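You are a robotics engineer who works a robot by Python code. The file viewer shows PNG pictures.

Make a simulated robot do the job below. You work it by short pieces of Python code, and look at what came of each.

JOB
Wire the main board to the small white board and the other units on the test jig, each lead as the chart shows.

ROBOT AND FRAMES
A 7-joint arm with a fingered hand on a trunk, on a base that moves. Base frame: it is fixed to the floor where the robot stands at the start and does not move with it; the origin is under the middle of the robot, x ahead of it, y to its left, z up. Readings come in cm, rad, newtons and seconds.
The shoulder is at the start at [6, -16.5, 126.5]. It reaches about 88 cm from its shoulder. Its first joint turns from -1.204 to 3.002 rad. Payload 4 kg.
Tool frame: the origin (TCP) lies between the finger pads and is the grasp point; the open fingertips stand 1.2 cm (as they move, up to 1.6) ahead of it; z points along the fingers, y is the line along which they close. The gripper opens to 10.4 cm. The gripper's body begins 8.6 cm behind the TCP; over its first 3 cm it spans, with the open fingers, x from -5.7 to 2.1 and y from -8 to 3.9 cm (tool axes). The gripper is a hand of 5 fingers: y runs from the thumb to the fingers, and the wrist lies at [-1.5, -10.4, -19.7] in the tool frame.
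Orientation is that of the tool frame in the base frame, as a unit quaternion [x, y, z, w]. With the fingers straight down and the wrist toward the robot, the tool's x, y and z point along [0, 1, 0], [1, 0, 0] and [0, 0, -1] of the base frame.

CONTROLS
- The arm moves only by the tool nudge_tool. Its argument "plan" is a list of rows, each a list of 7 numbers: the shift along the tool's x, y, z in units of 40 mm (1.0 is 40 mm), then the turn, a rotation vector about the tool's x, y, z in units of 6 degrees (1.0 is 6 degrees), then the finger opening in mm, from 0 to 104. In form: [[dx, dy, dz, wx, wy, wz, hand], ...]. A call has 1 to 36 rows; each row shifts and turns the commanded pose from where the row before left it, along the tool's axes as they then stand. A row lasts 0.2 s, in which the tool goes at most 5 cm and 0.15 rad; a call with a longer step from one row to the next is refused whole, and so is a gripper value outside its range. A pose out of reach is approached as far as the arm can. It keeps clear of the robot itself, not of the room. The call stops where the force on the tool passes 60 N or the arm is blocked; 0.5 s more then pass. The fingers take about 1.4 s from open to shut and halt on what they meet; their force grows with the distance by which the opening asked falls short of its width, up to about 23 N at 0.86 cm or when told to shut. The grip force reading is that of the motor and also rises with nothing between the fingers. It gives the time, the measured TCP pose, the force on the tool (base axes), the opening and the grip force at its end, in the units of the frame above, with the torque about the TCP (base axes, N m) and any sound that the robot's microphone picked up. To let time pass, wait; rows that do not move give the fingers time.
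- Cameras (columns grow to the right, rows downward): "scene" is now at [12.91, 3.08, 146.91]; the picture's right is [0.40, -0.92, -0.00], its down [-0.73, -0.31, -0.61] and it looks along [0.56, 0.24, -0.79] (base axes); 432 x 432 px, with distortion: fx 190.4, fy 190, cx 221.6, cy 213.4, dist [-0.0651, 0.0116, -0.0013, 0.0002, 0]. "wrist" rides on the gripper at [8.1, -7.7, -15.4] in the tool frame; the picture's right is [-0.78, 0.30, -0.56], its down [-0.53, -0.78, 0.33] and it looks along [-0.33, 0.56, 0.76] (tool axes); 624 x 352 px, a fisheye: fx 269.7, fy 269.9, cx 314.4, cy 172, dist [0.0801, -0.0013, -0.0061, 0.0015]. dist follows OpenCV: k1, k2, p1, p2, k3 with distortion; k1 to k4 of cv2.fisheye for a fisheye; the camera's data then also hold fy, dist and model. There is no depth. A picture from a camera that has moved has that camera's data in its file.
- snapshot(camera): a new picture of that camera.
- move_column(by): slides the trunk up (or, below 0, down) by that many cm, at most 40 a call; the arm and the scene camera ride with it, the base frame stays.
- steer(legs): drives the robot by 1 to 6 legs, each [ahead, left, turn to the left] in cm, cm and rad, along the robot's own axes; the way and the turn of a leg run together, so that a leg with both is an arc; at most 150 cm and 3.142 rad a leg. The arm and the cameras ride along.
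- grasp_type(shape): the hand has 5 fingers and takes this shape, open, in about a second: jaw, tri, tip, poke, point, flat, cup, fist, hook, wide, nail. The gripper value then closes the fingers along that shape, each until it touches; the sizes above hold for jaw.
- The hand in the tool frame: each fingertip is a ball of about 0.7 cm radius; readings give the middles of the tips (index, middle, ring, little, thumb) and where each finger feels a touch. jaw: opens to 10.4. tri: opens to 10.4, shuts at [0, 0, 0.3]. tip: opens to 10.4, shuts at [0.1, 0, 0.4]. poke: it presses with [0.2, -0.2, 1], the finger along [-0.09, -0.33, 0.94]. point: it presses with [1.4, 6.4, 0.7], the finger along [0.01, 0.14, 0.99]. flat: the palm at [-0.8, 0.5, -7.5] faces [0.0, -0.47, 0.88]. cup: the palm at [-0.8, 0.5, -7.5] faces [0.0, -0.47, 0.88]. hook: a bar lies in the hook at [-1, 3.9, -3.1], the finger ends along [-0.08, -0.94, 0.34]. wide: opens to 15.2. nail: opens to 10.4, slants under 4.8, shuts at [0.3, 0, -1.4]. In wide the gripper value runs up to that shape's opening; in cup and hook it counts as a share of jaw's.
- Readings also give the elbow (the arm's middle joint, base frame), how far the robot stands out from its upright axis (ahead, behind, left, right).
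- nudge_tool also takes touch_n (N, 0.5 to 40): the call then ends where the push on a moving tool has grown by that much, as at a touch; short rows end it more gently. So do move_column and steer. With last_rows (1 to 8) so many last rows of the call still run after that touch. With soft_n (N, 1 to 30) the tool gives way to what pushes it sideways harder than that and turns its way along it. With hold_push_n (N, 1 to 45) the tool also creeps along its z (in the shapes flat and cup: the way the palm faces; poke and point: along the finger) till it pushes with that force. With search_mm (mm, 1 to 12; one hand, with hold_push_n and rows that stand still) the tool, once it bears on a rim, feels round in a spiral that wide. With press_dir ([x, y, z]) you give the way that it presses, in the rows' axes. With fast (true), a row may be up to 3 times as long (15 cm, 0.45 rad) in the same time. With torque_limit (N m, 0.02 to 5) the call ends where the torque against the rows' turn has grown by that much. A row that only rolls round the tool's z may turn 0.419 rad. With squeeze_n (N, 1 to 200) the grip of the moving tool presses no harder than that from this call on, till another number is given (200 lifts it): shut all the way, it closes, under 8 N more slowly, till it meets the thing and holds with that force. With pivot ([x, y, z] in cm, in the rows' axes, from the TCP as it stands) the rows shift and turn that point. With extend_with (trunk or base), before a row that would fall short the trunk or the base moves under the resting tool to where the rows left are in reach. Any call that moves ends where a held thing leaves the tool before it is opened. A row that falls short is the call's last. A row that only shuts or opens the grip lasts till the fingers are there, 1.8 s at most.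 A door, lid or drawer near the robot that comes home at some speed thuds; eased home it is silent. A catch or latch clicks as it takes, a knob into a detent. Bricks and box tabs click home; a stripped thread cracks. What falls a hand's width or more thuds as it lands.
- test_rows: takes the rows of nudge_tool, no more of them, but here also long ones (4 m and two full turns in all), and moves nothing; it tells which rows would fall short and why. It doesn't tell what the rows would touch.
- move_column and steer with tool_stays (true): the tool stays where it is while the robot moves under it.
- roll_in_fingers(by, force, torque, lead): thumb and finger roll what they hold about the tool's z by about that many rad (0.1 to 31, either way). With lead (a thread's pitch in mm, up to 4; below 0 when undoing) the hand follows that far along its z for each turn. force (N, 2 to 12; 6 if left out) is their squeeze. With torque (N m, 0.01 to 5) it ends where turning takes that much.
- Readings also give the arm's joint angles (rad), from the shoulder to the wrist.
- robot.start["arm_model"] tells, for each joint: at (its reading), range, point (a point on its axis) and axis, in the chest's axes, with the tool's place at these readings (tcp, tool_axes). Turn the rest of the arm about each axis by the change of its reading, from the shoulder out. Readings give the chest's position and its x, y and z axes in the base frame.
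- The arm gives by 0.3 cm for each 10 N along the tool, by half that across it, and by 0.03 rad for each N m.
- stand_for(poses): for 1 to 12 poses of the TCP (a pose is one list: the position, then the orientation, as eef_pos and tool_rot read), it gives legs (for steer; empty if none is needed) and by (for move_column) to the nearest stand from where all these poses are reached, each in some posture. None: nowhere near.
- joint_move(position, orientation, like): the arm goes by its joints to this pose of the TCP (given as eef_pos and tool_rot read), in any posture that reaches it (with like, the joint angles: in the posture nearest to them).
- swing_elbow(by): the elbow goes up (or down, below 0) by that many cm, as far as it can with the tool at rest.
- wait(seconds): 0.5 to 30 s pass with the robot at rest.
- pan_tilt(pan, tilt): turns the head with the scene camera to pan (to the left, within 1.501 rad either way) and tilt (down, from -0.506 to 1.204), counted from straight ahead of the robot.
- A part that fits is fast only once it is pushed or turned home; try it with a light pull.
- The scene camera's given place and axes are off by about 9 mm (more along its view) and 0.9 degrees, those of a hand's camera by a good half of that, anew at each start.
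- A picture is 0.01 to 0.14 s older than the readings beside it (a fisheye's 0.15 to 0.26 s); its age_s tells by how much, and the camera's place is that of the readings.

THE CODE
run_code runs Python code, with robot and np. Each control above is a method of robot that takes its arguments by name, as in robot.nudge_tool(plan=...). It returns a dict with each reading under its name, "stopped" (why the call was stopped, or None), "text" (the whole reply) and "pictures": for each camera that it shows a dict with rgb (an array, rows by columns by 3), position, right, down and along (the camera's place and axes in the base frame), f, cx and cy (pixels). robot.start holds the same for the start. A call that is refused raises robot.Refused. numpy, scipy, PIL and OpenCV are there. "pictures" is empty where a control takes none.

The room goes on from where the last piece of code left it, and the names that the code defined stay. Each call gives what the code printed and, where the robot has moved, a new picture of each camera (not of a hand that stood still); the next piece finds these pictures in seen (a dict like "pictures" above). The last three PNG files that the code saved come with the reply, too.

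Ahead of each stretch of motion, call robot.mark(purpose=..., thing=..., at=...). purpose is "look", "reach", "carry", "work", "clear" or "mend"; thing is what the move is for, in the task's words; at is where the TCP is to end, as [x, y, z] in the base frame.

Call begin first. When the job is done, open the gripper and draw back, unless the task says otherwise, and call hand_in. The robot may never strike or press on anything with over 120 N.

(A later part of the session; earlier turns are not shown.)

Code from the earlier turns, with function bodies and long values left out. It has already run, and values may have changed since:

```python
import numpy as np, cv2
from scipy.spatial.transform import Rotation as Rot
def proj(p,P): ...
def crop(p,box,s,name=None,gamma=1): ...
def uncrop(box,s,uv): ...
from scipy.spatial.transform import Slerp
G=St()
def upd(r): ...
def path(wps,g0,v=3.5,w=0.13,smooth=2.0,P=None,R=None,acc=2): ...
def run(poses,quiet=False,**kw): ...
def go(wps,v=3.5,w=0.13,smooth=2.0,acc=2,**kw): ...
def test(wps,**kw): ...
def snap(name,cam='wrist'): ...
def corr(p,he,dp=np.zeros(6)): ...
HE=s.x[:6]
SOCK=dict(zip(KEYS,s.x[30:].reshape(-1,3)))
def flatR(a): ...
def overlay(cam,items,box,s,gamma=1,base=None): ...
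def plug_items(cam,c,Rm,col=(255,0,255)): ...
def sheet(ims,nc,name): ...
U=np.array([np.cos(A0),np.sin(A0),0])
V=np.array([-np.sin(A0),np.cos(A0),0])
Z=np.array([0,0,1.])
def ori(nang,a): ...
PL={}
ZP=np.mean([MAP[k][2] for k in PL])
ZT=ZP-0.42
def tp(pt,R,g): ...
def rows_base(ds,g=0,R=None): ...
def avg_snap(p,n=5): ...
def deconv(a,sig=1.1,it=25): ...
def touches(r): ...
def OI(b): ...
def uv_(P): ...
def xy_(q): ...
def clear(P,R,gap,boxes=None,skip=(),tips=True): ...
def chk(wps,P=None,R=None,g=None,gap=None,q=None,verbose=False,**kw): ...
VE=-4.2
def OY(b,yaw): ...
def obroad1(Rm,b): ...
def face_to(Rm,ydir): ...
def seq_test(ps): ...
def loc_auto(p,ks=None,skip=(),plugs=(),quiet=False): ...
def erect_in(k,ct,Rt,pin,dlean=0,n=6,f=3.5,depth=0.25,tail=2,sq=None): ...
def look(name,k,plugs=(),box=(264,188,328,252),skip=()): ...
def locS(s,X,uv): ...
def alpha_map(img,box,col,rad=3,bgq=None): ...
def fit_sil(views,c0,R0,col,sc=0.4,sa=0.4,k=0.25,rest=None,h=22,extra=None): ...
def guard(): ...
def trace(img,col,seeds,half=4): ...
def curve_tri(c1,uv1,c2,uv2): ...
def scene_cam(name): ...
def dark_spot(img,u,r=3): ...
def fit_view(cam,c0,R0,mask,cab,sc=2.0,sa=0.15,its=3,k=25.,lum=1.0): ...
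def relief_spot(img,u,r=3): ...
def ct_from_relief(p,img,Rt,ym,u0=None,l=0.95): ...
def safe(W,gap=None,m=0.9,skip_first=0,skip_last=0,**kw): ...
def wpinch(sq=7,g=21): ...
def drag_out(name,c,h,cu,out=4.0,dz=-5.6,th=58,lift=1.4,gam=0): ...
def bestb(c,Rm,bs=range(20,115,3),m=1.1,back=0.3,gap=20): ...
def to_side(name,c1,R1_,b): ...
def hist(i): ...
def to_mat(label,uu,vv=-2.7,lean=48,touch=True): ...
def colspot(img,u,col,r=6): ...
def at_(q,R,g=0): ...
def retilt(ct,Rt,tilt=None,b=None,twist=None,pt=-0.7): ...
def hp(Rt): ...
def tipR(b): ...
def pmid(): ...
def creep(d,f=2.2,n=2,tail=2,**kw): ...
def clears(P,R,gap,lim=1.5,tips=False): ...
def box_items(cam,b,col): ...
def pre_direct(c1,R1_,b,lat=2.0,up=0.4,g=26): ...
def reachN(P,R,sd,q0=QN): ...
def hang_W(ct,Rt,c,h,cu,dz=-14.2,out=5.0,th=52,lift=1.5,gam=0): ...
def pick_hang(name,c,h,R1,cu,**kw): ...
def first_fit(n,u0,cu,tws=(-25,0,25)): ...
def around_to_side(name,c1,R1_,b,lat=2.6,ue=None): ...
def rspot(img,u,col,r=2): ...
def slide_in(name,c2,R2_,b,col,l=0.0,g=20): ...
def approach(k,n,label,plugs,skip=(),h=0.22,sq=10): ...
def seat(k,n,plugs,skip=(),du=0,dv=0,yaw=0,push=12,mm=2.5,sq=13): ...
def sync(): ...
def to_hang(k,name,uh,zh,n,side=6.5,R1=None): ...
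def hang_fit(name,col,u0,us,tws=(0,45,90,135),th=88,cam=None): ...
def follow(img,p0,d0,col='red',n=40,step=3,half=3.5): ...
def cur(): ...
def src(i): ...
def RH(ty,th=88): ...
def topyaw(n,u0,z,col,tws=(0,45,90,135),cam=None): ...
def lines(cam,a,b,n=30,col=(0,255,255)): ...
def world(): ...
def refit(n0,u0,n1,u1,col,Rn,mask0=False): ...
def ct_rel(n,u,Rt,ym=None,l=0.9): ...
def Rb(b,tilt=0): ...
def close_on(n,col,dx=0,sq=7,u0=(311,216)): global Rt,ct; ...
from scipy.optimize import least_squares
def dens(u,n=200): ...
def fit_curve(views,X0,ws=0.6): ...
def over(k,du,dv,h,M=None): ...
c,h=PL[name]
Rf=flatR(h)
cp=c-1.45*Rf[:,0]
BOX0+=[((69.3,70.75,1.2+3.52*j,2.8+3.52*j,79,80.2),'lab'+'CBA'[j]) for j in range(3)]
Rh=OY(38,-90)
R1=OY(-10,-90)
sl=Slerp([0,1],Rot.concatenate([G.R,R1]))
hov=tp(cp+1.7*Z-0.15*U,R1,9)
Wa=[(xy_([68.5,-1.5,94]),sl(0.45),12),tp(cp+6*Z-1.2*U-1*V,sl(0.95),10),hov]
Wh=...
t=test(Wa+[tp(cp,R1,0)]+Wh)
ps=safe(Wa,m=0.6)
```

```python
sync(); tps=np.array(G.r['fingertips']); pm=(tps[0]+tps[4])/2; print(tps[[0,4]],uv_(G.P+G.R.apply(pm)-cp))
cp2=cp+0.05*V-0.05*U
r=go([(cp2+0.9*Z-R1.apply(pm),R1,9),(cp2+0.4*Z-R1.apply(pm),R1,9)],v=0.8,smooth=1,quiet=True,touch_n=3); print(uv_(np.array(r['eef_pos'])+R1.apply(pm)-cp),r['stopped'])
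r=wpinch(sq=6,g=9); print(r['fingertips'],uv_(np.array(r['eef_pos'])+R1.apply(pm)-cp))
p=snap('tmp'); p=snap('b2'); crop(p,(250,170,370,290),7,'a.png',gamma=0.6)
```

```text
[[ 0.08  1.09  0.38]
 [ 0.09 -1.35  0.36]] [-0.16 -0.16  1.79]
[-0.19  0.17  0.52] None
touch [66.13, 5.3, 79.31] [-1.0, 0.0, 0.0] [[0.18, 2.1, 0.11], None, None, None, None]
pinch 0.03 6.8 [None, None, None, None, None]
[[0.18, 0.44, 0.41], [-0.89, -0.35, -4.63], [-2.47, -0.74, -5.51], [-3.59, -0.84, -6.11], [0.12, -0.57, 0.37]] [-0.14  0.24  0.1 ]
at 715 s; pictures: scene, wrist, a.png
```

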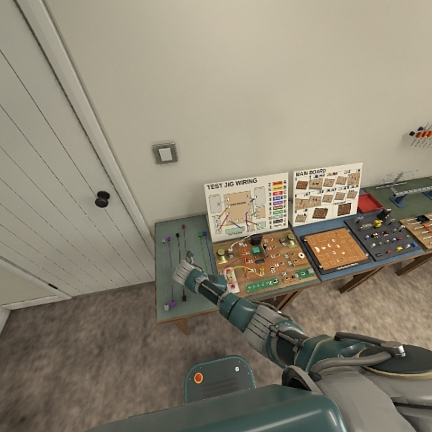

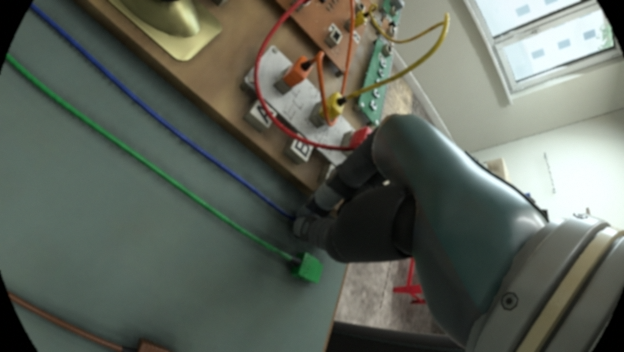

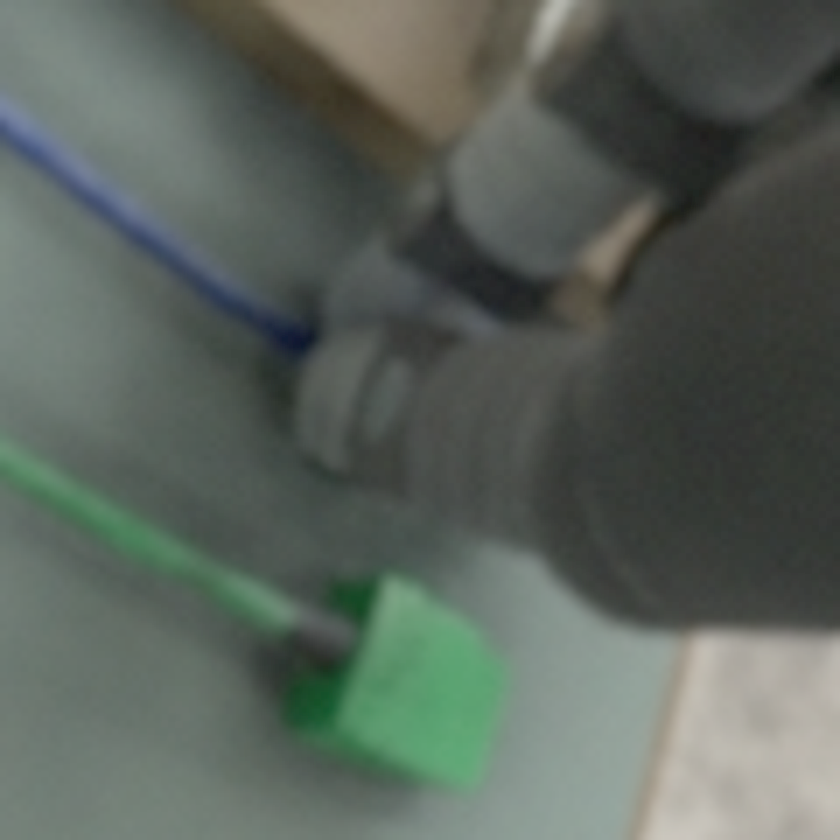

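```python
sync(); P0=G.P.copy()
robot.mark(purpose="carry",thing="blue lead, near plug, over the bench edge for a broad grip",at=tp(xy_([66,VE-4.5,ZP-12.7]),OY(20,-85),0)[0].tolist())
r=go([(P0-0.8*V+0.1*Z,G.R,0),(P0-3.8*V+0.15*Z-0.1*U,OY(-6,-90),0),(P0-4.0*V+1.3*Z-0.1*U,OY(-4,-90),0)],v=1.2,smooth=0.6,touch_n=4); print(r['fingertips'])
p=snap('tmp'); p=snap('b3'); s=snap('sb3','scene'); sheet([crop(p,(220,150,380,310),5,gamma=0.6),crop(s,(160,220,250,320),8,gamma=0.8)],2,'a.png')
```

```text
t 718.0 | eef_pos [66.24, 1.42, 80.61] | tool_rot [0.69, 0.723, -0.022, 0.028] | wrist_force [0.6, 0.6, 0.2] | wrist_torque [0.02, -0.01, 0.03] | finger_gap 0.03 | grip_force 6.2 | joint angles [0.188, 0.058, -0.834, 1.325, -0.26, -1.904, 2.264] | elbow [78.09, -21.23, 107.27]
   >> None ["joints allow a turn about the tool's z of: [0.698, -2.967]"]
   err [ 0.   -0.04  0.01] [-0.04 -0.39 -0.  ]
[[0.18, 0.44, 0.41], [-0.96, -0.3, -5.22], [-2.41, -0.59, -5.9], [-3.58, -0.84, -6.49], [0.0, -0.52, 0.4]]
at 718 s; pictures: scene, wrist, a.png
```

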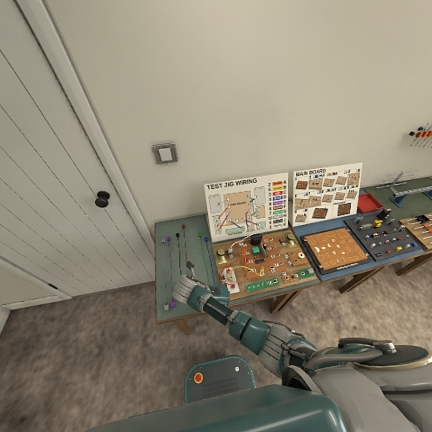

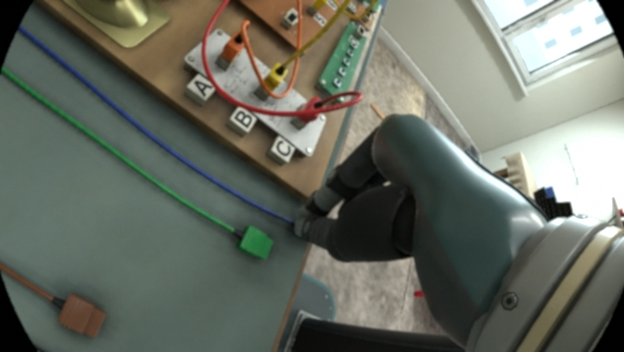

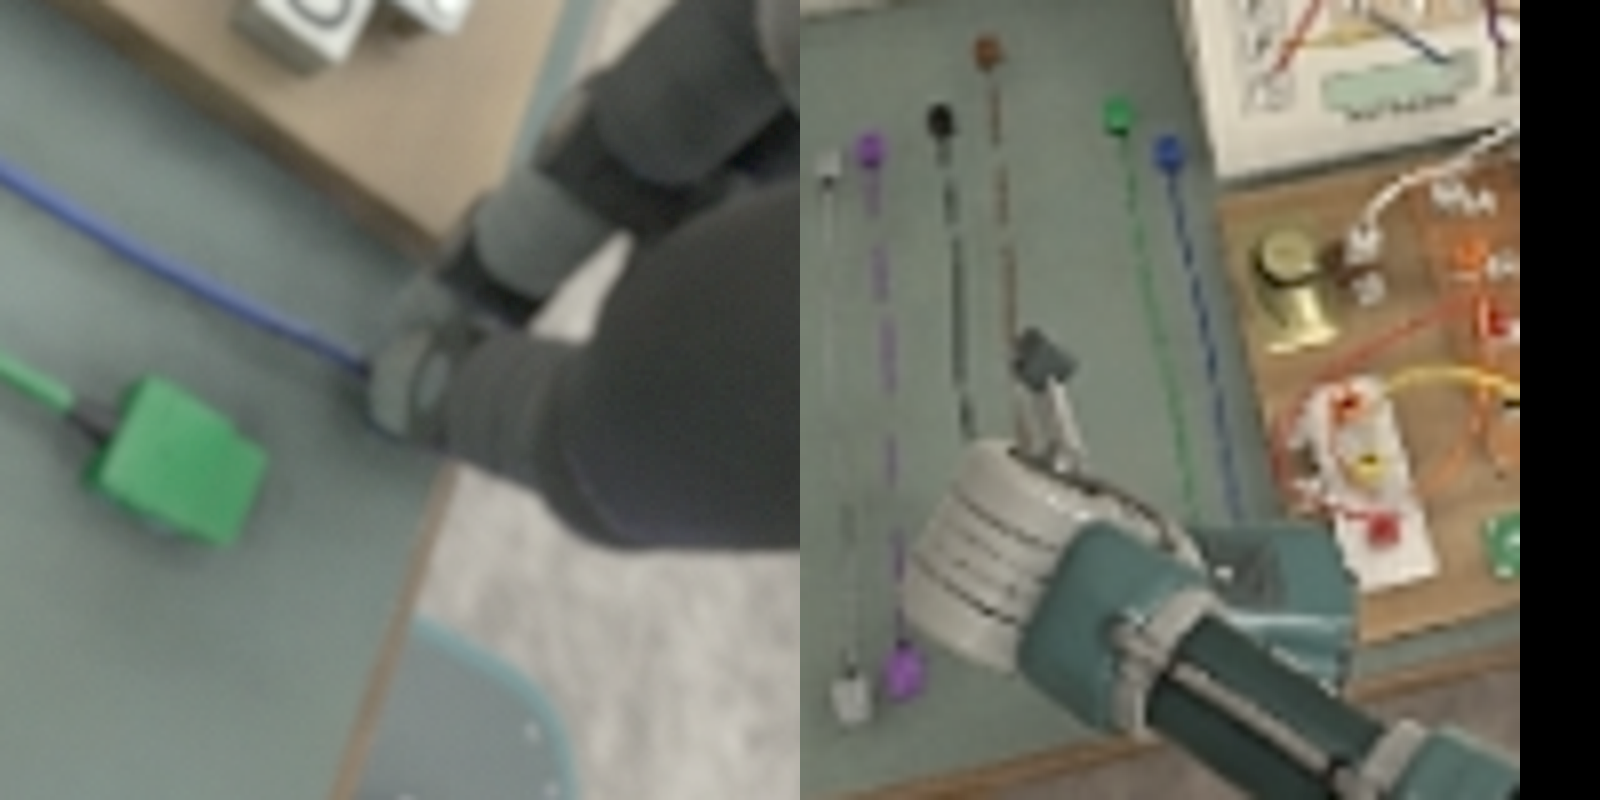

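```python
cam=corr(p,HE); cam['rgb']=avg_snap(p,3).astype(np.uint8)
cm=xy_([66.25,-3.0,ZP]); ch=G.P+G.R.apply(pm)-0.3*Z-1.5*V
ims=[]
for c_ in (cm,ch):
    X=np.array([c_+V*t for t in (0.7,1.5,2.5,3.5)])
    ims.append(overlay(cam,plug_items(cam,c_,Rf)+[((0,255,255),[q]) for q in proj(cam,X)]+plug_items(cam,PL['green'][0],flatR(PL['green'][1])),(230,180,340,270),7,0.5))
sheet(ims,2,'a.png')
```

```text
at 721 s; pictures: a.png
```

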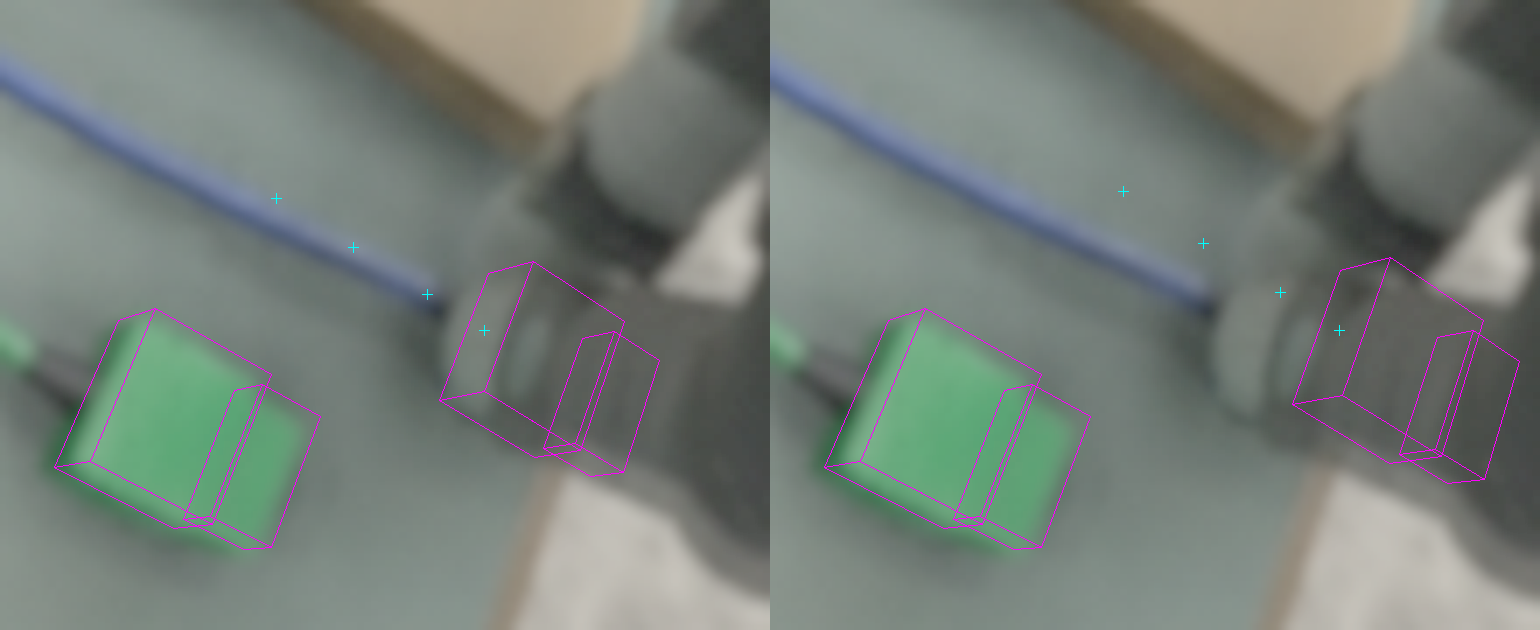

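```python
R1=OY(-14,-90); cm=xy_([66.25,-3.0,ZP])
W=[tp(cm+1.7*Z-0.15*V-0.1*U,R1,21)]; ps=safe(W,m=0.2,v=1.0)
robot.mark(purpose="reach",thing="blue lead, near plug",at=tp(cm+0.35*Z,R1,0)[0].tolist())
r=run(ps+[ps[-1]],touch_n=4); p=snap('tmp'); p=snap('b4'); cam=corr(p,HE); cam['rgb']=avg_snap(p,3).astype(np.uint8)
overlay(cam,plug_items(cam,cm,Rf)+plug_items(cam,PL['green'][0],flatR(PL['green'][1])),(220,170,350,280),8,0.5).save('a.png')
```

```text
rows 4 clear [0.72, 0.64, 0.57, 0.62] every row is in reach OK
t 724.1 | eef_pos [66.45, 0.09, 80.53] | tool_rot [0.685, 0.719, -0.084, 0.084] | wrist_force [-0.9, -0.1, 0.6] | wrist_torque [0.01, -0.01, -0.05] | finger_gap 1.82 | grip_force 0.1 | joint angles [0.222, 0.03, -0.794, 1.262, -0.185, -1.974, 2.157] | elbow [77.08, -20.25, 107.65]
   >> None ["joints allow a turn about the tool's z of: [0.349, -2.618]"]
   err [ 0.16  0.05 -0.08] [0.34 0.34 0.04]
at 724 s; pictures: scene, wrist, a.png
```

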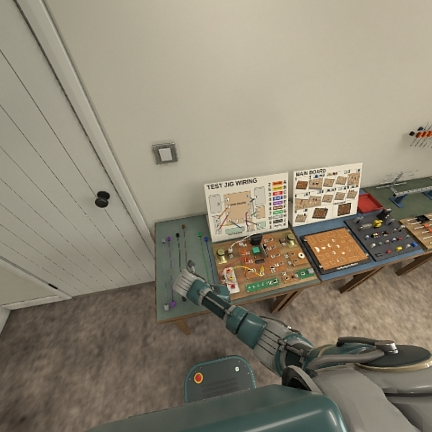

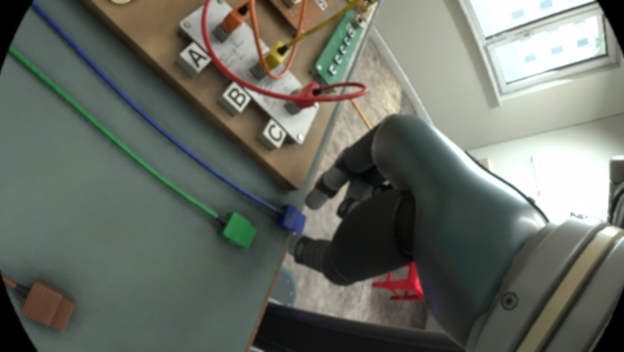

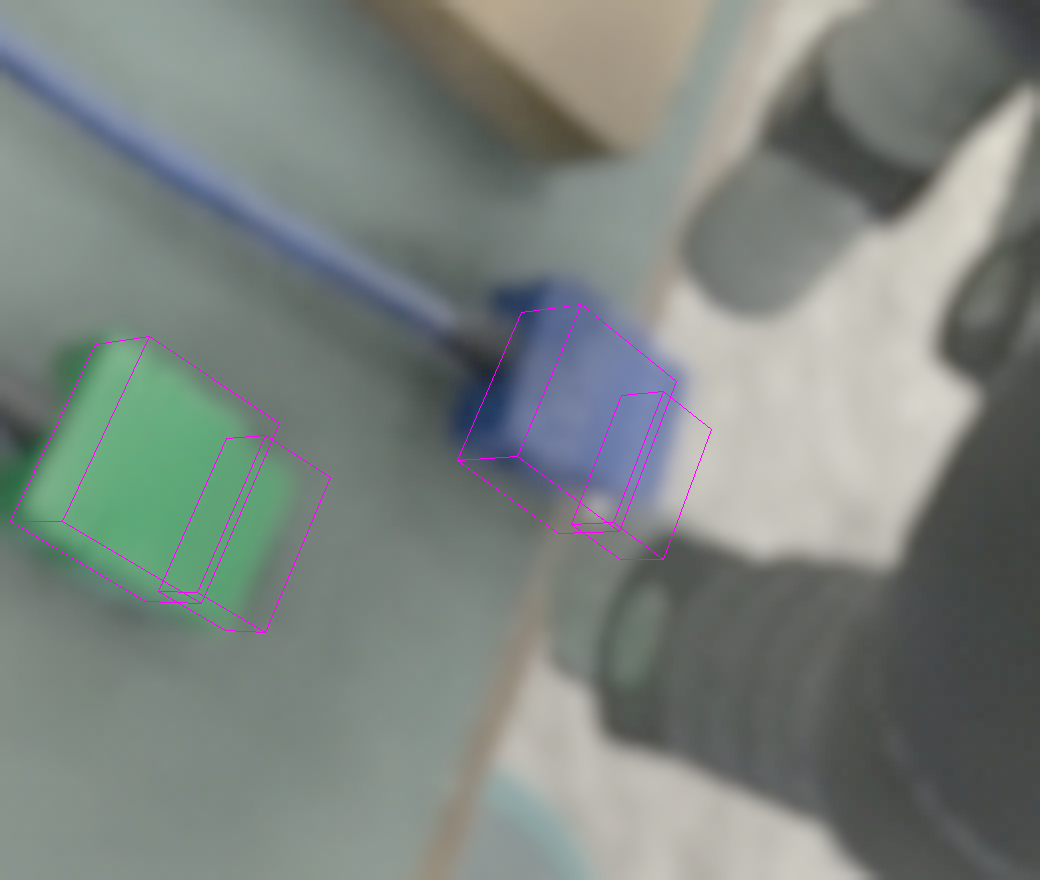

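```python
def fit_flat(cam,c,h,pts):
    """pts: list of (plug-frame point, pixel)"""
    def res(x):
        R_=flatR(h+x[2]); cc=c+np.array([x[0],x[1],0]); return np.concatenate([proj(cam,cc+R_@np.array(q))[0]-u for q,u in pts])
    o=least_squares(res,[0,0,0.]); return c+np.array([o.x[0],o.x[1],0]),h+o.x[2],np.abs(o.fun).max()
Rf=flatR(h); sg=np.sign(Rf[:,1]@U); tz=np.sign(Rf[2,2])
def corners(box,sc,px):
    qs=[(-.68,sg*.795,tz*.42),(.68,sg*.795,tz*.42),(-.68,-sg*.795,tz*.42),(1.39,sg*.7,tz*.29),(1.39,-sg*.7,tz*.29)]
    return [(q,uncrop(box,sc,[u])[0]) for q,u in zip(qs,px) if u is not None]
bx=(220,170,350,280)
cg,hg,e=fit_flat(cam,PL['green'][0],PL['green'][1],corners(bx,8,[(118,338),(248,420),(22,515),(297,478),(228,628)])); print(uv_(cg-PL['green'][0]),np.degrees(hg-PL['green'][1]),e)
cbl,hb,e=fit_flat(cam,cm,h,corners(bx,8,[(562,278),(668,345),(497,432),(692,378),(645,520)])); print(uv_(cbl),np.degrees(hb-h),e)
```

```text
[-0.14  0.28  0.  ] -0.89935331237363 0.819536165373222
[66.4  -2.68 78.52] 3.970687263248177 1.2971279317770836
at 724 s; pictures: none, as the robot has not moved
```

```python
sync(); tps=np.array(G.r['fingertips']); pm=(tps[0]+tps[4])/2; R1=Rot.from_rotvec(np.radians(2)*Z)*OY(-14,-90); print(pm)
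cc=cbl-0.15*V-0.03*U
r=go([(cc+1.2*Z-R1.apply(pm),R1,23),(cc+0.7*Z-R1.apply(pm),R1,23)],v=1.0,smooth=1,quiet=True,touch_n=3); print(uv_(np.array(r['eef_pos'])+R1.apply(pm)-cbl),r['stopped'])
r=wpinch(g=23); print(r['fingertips'],uv_(np.array(r['eef_pos'])+R1.apply(pm)-cbl))
if 0.8<G.gap<1.7:
    sync(); ct=G.R.inv().apply(cbl-G.P); cu=65.0
    Wh=[at_([66.2,VE-0.2,ZP+1.2],OY(-10,-88)),at_([cu+0.4,VE-4.6,ZP-1.0],OY(10,-85)),at_([cu,VE-5.8,ZP-6],OY(22,-76)),at_([cu,VE-5,ZP-14.0],OY(25,-72))]
    ps=safe(Wh,gap=14,m=0.5,skip_first=2,v=2.6); chk(Wh,gap=14)
    if ps:
        robot.mark(purpose="carry",thing="blue lead, near plug, over the bench edge for a broad grip",at=Wh[-1][0].tolist())
        r=run(ps,touch_n=6); p=snap('tmp'); p=snap('b5'); s=snap('sb5','scene'); sheet([crop(p,(220,150,380,310),5,gamma=0.6),crop(s,(160,240,260,340),8,gamma=0.8)],2,'a.png')
```

```text
[ 0.01 -0.1   0.33]
[-0.19 -0.26  0.86] stopped in row 4: the force on the tool changed by as much as was asked; the commanded pose now lies on the row's line, as far along as the tool got
touch [66.31, 0.13, 79.6] [-0.7, -3.0, 1.6] [[0.47, 2.14, 0.24], None, None, None, None]
pinch 0.98 5.2 [[0.11, 0.79, 0.71], None, None, None, [0.07, -0.8, 0.75]]
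[[0.08, 1.1, 0.41], [-0.8, -0.32, -5.33], [-2.38, -0.71, -6.05], [-3.63, -0.77, -6.59], [-0.11, -1.02, 0.2]] [-0.09 -0.19  0.89]
rows 11 clear [0.52, 1.05, 1.91, 3.08, 4.15, 4.83, 5.16, 5.21, 5.6, 5.96, 6.11] every row is in reach OK
rows 10 clear [0.72, 1.13, 2.11, 3.3, 4.29, 4.88, 5.13, 5.46, 5.93, 6.11] min (0.72, 'plate', [0.1, 1.7, 0.1]) arm (13.5, 'slab') ik 0.0 margin 0.05 q [-0.03  0.08 -1.12  0.88 -0.79 -1.18  2.95]
t 729.9 | eef_pos [66.46, -1.46, 80.07] | tool_rot [0.674, 0.735, -0.055, 0.055] | wrist_force [0.5, -0.3, 0.4] | wrist_torque [0.0, 0.01, -0.02] | finger_gap 0.0 | grip_force 3.7 | joint angles [0.145, 0.068, -0.833, 1.361, -0.25, -1.934, 2.201] | elbow [78.19, -22.8, 107.16]
   >> stopped in row 3: the held thing left the tool; the commanded pose is now the measured one ["joints allow a turn about the tool's z of: [0.524, -2.793]", 'stopped in row 3: the held thing left the tool; the commanded pose is now the measured one']
   err [ 0.8   5.47 14.68] [-33.25  -7.18 -15.19]
at 730 s; pictures: scene, wrist, a.png
```

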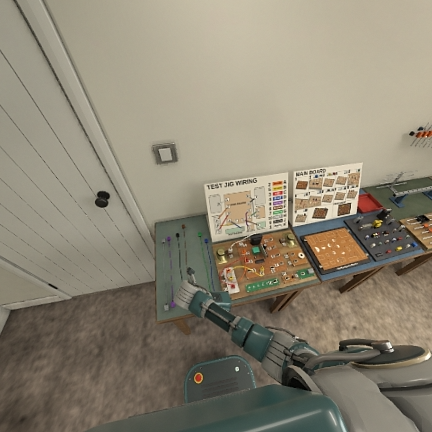

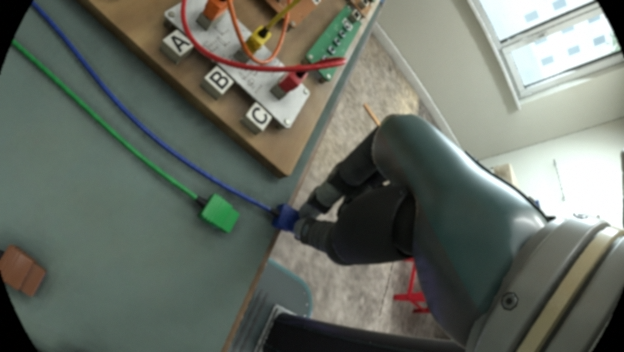

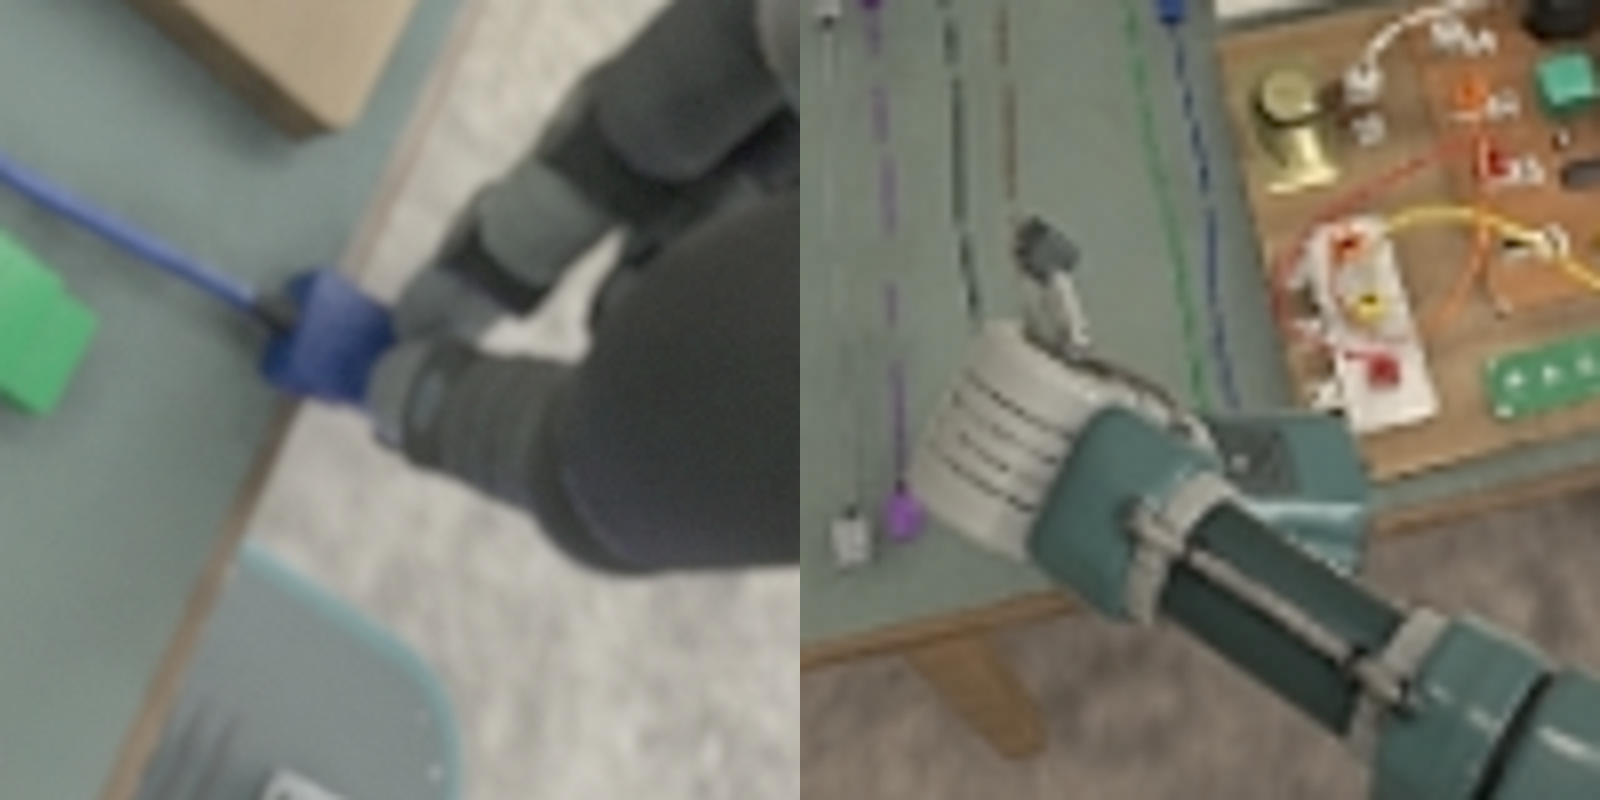

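```python
p=snap('b6'); cam=corr(p,HE); cam['rgb']=avg_snap(p,3).astype(np.uint8); sync()
cm=xy_([66.3,-3.9,ZP]); bx=(190,170,330,270)
overlay(cam,plug_items(cam,cm,Rf)+plug_items(cam,PL['green'][0],flatR(PL['green'][1]))+lines(cam,(62,VE,ZT),(70,VE,ZT),9)+lines(cam,(68.5,-2.3,79.2),(68.5,-2.3,78.1),2),bx,9,0.5).save('a.png')
crop(deconv(cam['rgb'].astype(float),it=10),bx,9,'b.png',gamma=0.5)
```

```text
at 730 s; pictures: a.png, b.png
```

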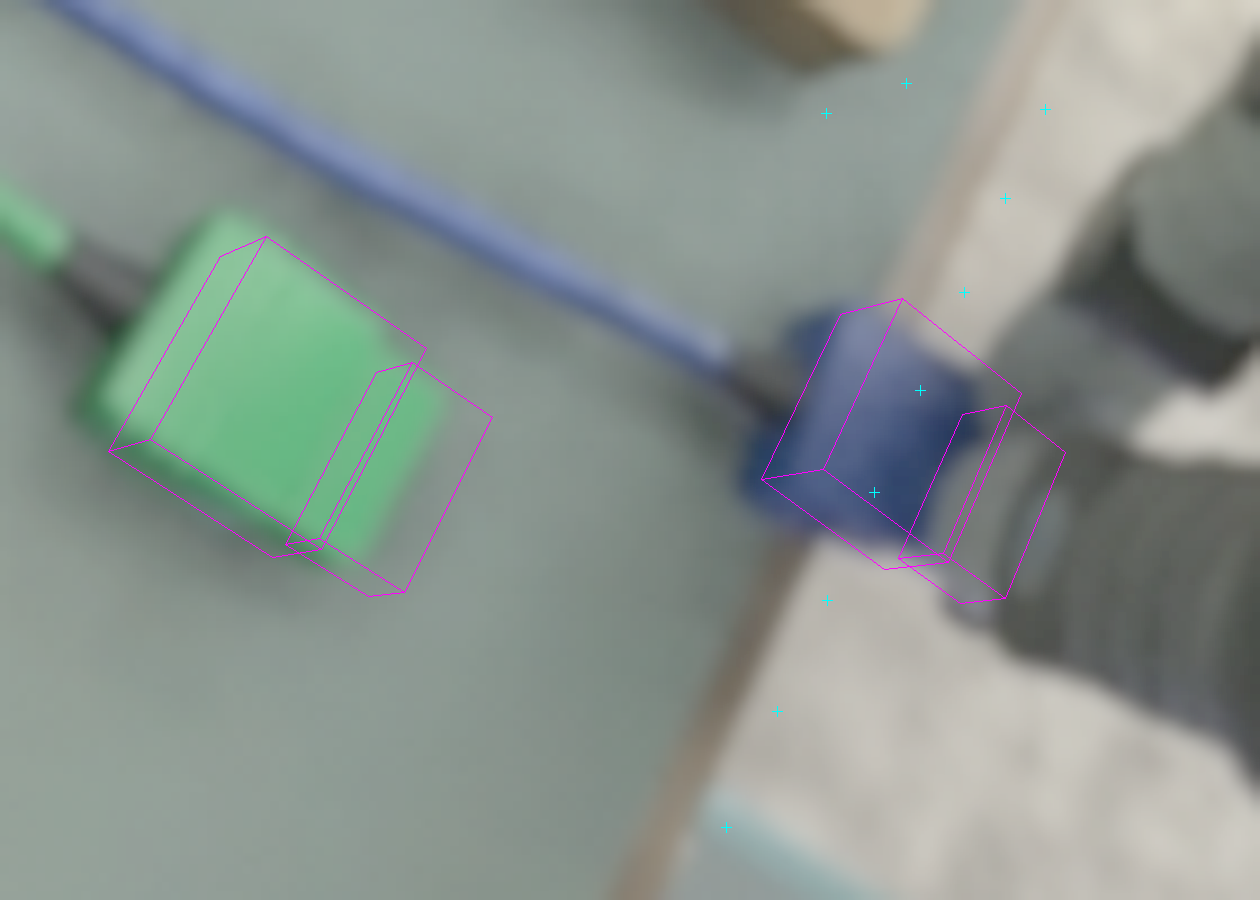

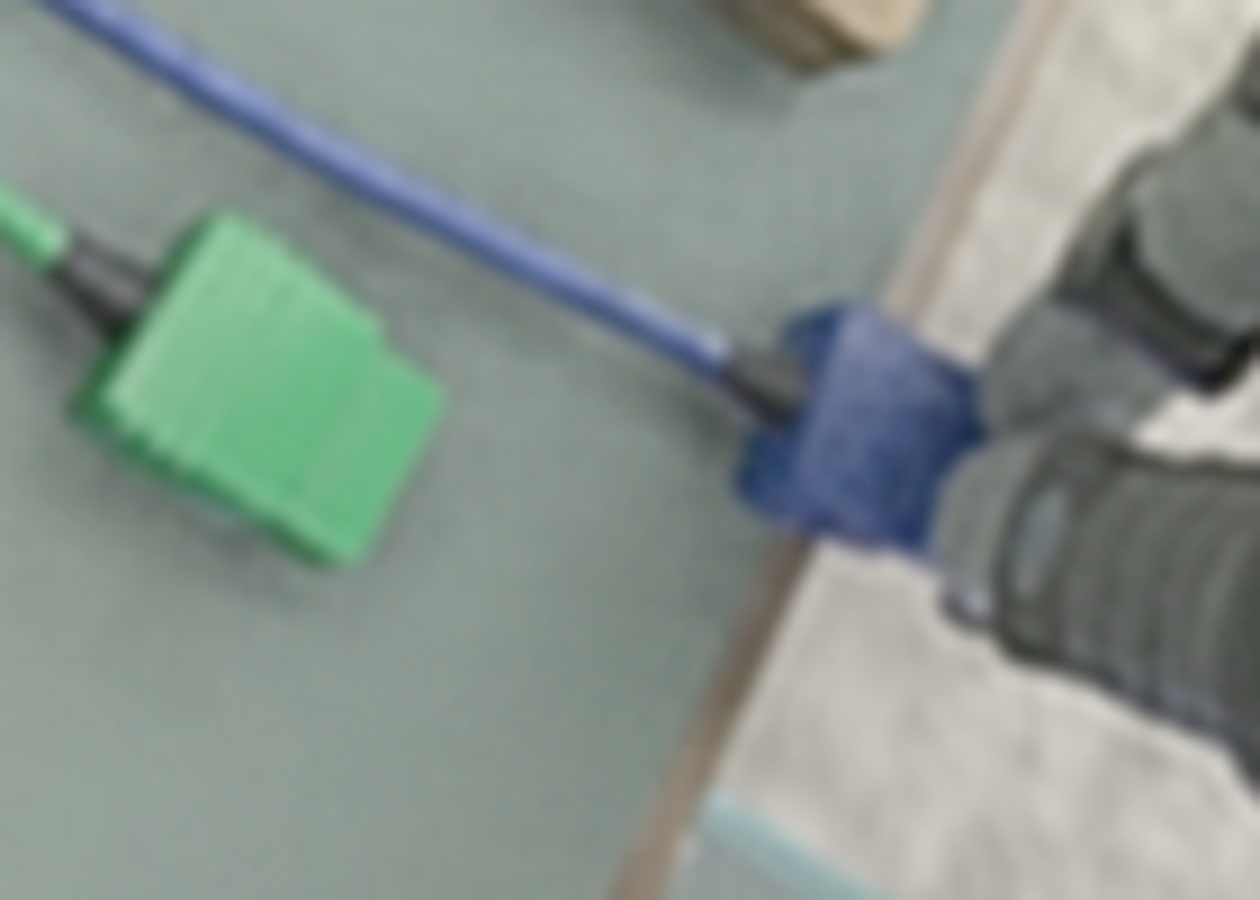

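```python
pts=[((-.68,sg*.795,tz*.42),(858,303)),((-.68,-sg*.795,tz*.42),(795,492)),((-.68,sg*.795,-tz*.42),(790,330)),((-.68,-sg*.795,-tz*.42),(737,487)),((-1.25,0,0),(725,370))]
cbl,hb,e=fit_flat(cam,cm,h,[(q,uncrop(bx,9,[u])[0]) for q,u in pts]); print(uv_(cbl),np.degrees(hb-h),e)
R1=Rot.from_rotvec((hb-h)*0.7*Z)*OY(-10,-90); pm=np.array([0.01,-0.1,0.33]); cc=cbl-0.1*V-0.05*U
print(uv_(G.P+G.R.apply(pm)-cbl))
robot.mark(purpose="mend",thing="blue lead, near plug, pinch again",at=(cc+0.35*Z-R1.apply(pm)).tolist())
r=run([(G.P+0.15*Z,G.R,12),(G.P+0.25*Z,G.R,23),(G.P+0.25*Z,G.R,23)],quiet=True); G.g=23
r=go([(cc+1.3*Z-0.2*V-R1.apply(pm),R1,23),(cc+0.75*Z-R1.apply(pm),R1,23)],v=0.8,smooth=1,quiet=True,touch_n=3); print(uv_(np.array(r['eef_pos'])+R1.apply(pm)-cbl),r['stopped'],r['finger_gap'])
r=upd(robot.nudge_tool(plan=rows_base([-0.1*Z]*6,g=23),touch_n=1.8)); print('touch',uv_(np.array(r['eef_pos'])+R1.apply(pm)-cbl),r['wrist_force'],touches(r))
p=snap('tmp'); p=snap('b7'); crop(p,(250,170,370,290),7,'a.png',gamma=0.6)
```

```text
[66.09 -3.63 78.52] 7.566943330645833 1.4348052967054912
[ 0.12 -0.99  1.22]
[-0.06 -0.01  0.89] None 2.15
touch [-0.07 -0.02  0.41] [0.0, 0.1, 1.2] [None, None, None, None, [0.31, -2.32, 1.21]]
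at 734 s; pictures: scene, wrist, a.png
```

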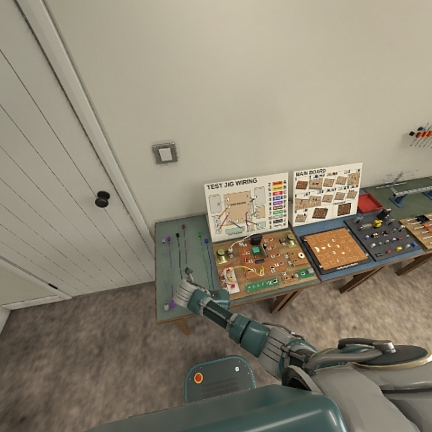

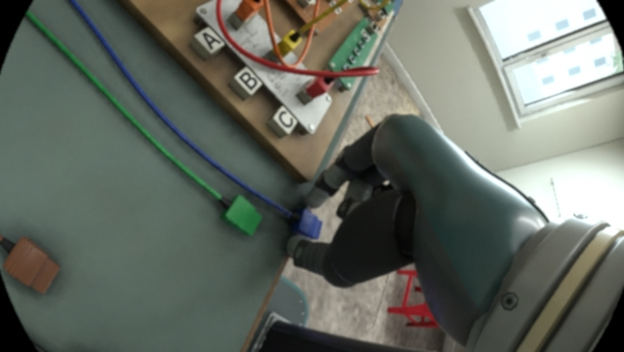

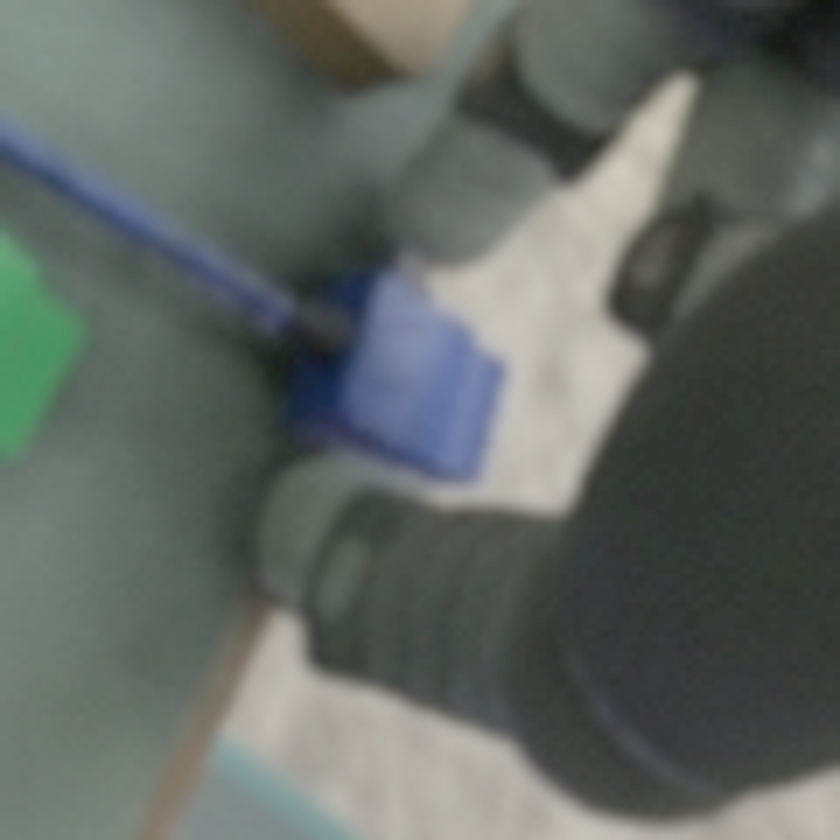

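```python
dn=G.R.inv().apply([0,0,-1.]).tolist()
r=upd(robot.nudge_tool(plan=rows_base([-0.12*V],g=23)+[[0,0,0,0,0,0,0]]*2,hold_push_n=2,press_dir=dn,squeeze_n=7)); G.g=0; print('pinch',r['finger_gap'],r['grip_force'],touches(r),r['fingertips'],uv_(np.array(r['eef_pos'])+R1.apply(pm)-cbl))
th_=touches(r)
if 1.05<G.gap<1.7:
    sync(); ct=G.R.inv().apply(cbl-G.P); cu=65.2
    Wh=[at_([66.0,VE-1.2,ZP+0.9],OY(-6,-86)),at_([cu+0.3,VE-4.6,ZP-1.0],OY(12,-84)),at_([cu,VE-5.8,ZP-6],OY(22,-76)),at_([cu,VE-5,ZP-14.0],OY(24,-72))]
    ps=safe(Wh,gap=14,m=0.5,skip_first=2,v=2.4)
    if ps:
        robot.mark(purpose="carry",thing="blue lead, near plug, over the bench edge for a broad grip",at=Wh[-1][0].tolist())
        r=run(ps,touch_n=6); p=snap('tmp'); p=snap('b8'); s=snap('sb8','scene'); sheet([crop(p,(220,150,380,310),5,gamma=0.6),crop(s,(160,240,260,340),8,gamma=0.8)],2,'a.png')
```

```text
pinch 1.06 7.3 [[0.07, 0.74, 0.47], None, None, None, [-0.02, -0.96, 0.34]] [[0.06, 1.2, 0.39], [-0.84, -0.26, -5.3], [-2.49, -0.69, -6.11], [-3.55, -0.76, -6.76], [0.03, -1.4, 0.27]] [ 0.02 -0.11  0.45]
rows 11 clear [0.21, 0.94, 2.13, 3.27, 4.12, 4.62, 4.84, 4.94, 5.28, 5.58, 5.73] every row is in reach OK
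t 744.4 | eef_pos [65.87, -6.62, 65.17] | tool_rot [0.558, 0.804, 0.119, -0.169] | wrist_force [-0.8, -0.5, 0.0] | wrist_torque [0.02, -0.02, -0.02] | finger_gap 1.06 | grip_force 2.9 | joint angles [-0.005, 0.079, -1.14, 0.866, -0.752, -1.185, 2.939] | elbow [78.51, -28.17, 106.39]
   >> None ['touch: [[-0.07, 0.72, 0.43], -, -, -, [0.1, -0.9, 0.31]]', "joints allow a turn about the tool's z of: [1.396, -3.665]"]
   err [ 0.03 -0.08  0.04] [-0.08 -0.2  -0.25]
at 744 s; pictures: scene, wrist, a.png
```

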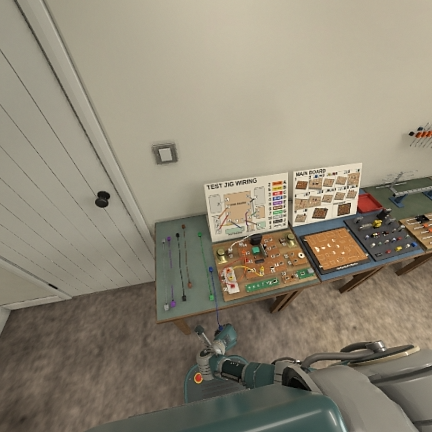

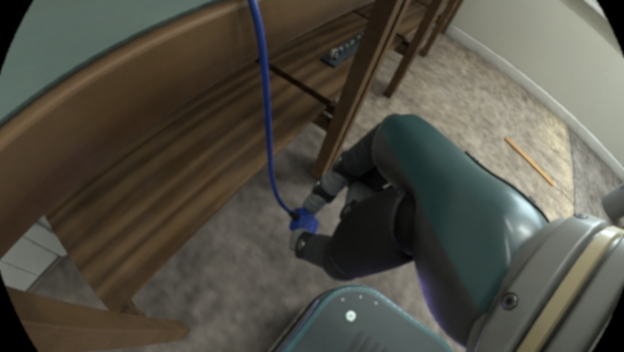

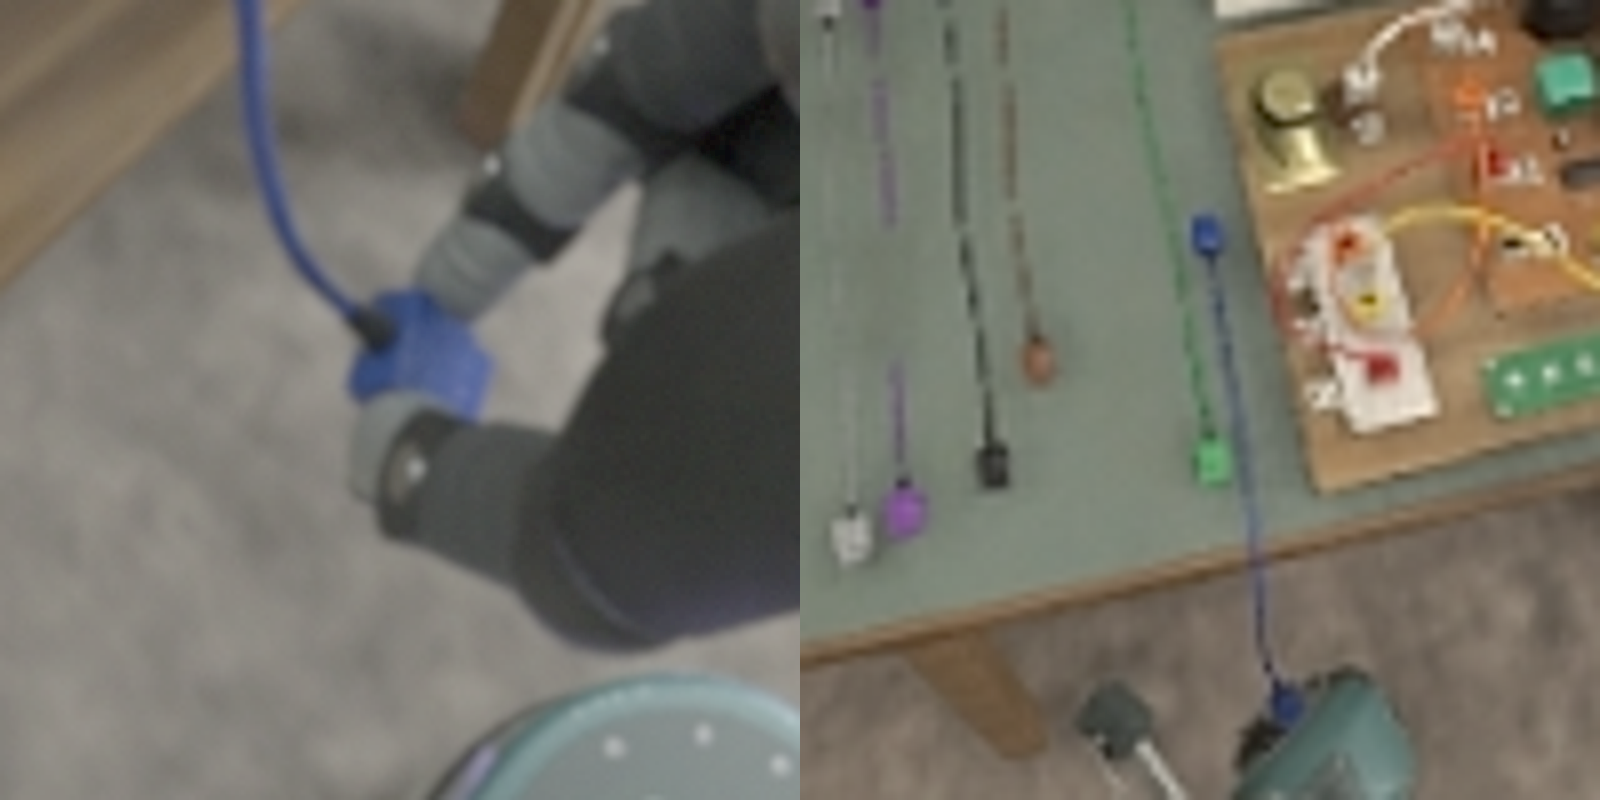

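```python
sync(); w=(G.P+1.7*V-0.4*Z,G.R,0); print(clear(w[0],w[1],30))
r=run(path([w],0,v=1.0,acc=1)+[(w[0],w[1],30)]); r=upd(robot.wait(seconds=0.5))
p=snap('tmp'); p=snap('b9'); s=scene_cam('sb9')
sheet([crop(p,(230,150,390,290),5,gamma=0.8),crop(s,(160,240,260,340),7,gamma=0.8)],2,'a.png')
```

```text
(4.45, 'slab', [8.4, -8.1, -16.0])
t 747.0 | eef_pos [65.85, -4.97, 64.69] | tool_rot [0.558, 0.804, 0.119, -0.169] | wrist_force [0.1, -0.5, 0.1] | wrist_torque [0.04, -0.02, -0.01] | finger_gap 2.56 | grip_force 0.2 | joint angles [0.028, 0.054, -1.127, 0.806, -0.747, -1.152, 2.937] | elbow [77.27, -27.39, 106.55]
   >> None ["joints allow a turn about the tool's z of: [1.396, -3.665]"]
   err [ 0.06 -0.05 -0.08] [0. 0. 0.]
scene shift [-0.4 -0.4]
at 748 s; pictures: scene, wrist, a.png
```

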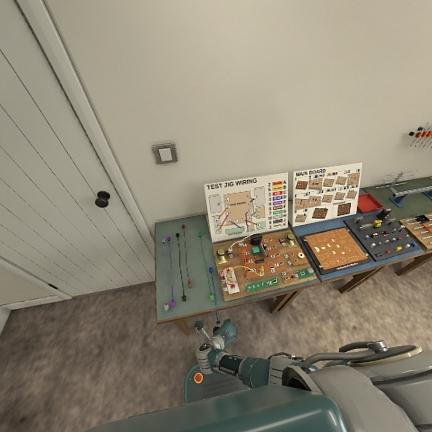

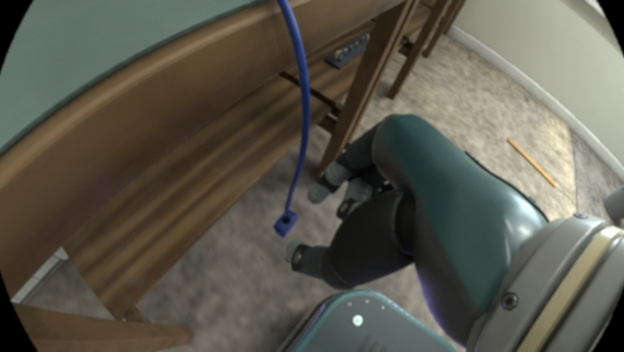

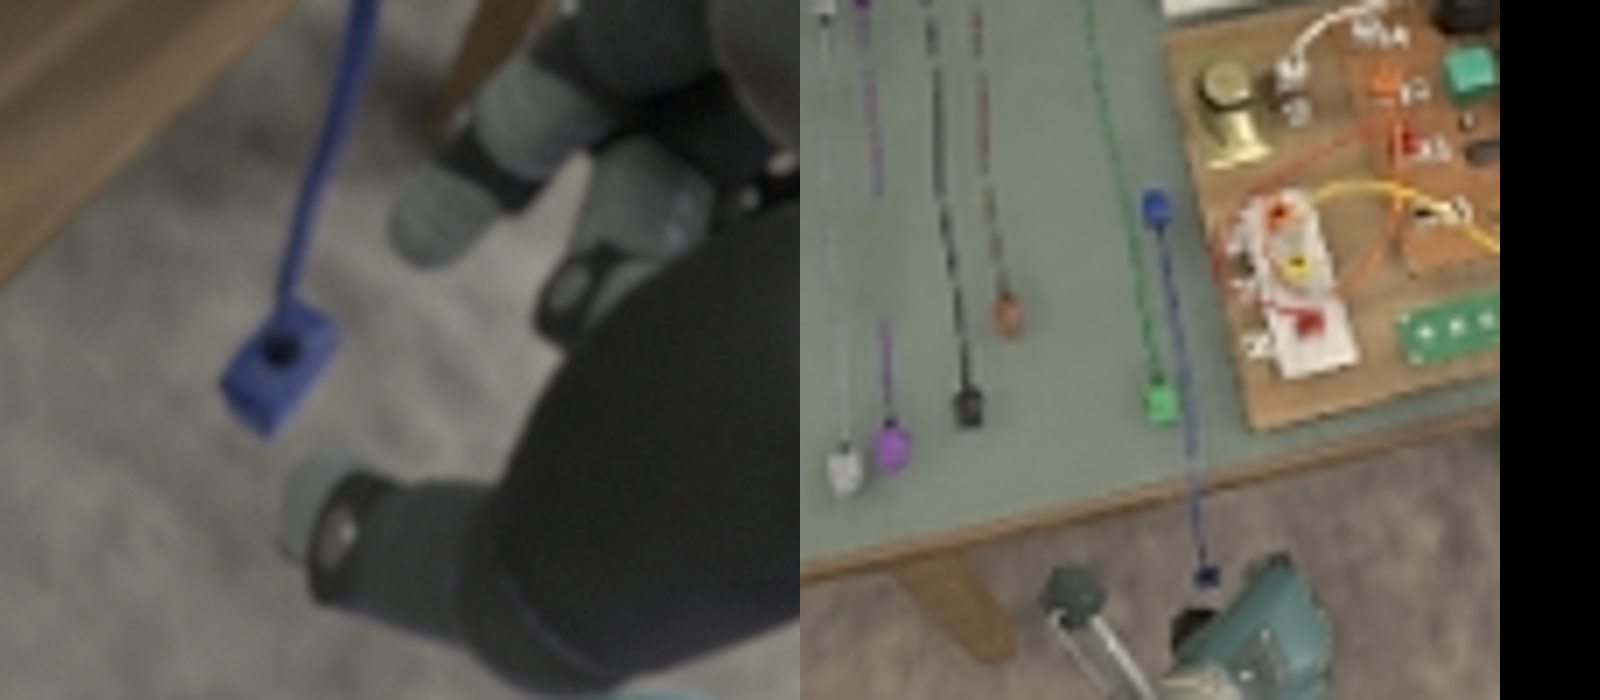

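```python
res=hang_fit('b9','blue',(286,224),(218.3,322.3),tws=(-20,0,20))
e,c1,R1_=min(res,key=lambda t:t[0])
print([(b,clear(*tp(c1,obroad1(face_to(R1_,V+0.3*U),b),20))[0]) for b in (18,22,26,30,35)])
for b in (14,20,26): print(b,clears(*tp(SOCK['D']+0.9*Z,OI(b),7),lim=1.5))
```

```text
scene shift [-0.4 -0.4]
tri [64.85 -6.75 62.99] [array([-0.9, -1. ]), array([0. , 0.2])]
-20 [64.82 -6.79 63.26] droop 84 gam -36 t-yaw 1 t_z 0.09 3.97
0 [64.81 -6.79 63.27] droop 84 gam -36 t-yaw 2 t_z 0.09 3.96
20 [64.82 -6.78 63.24] droop 84 gam -36 t-yaw 2 t_z 0.09 3.97
[(18, 1.12), (22, 1.25), (26, 1.42), (30, 1.62), (35, 1.92)]
14 {}
20 {}
26 {}
at 748 s; pictures: a.png
```

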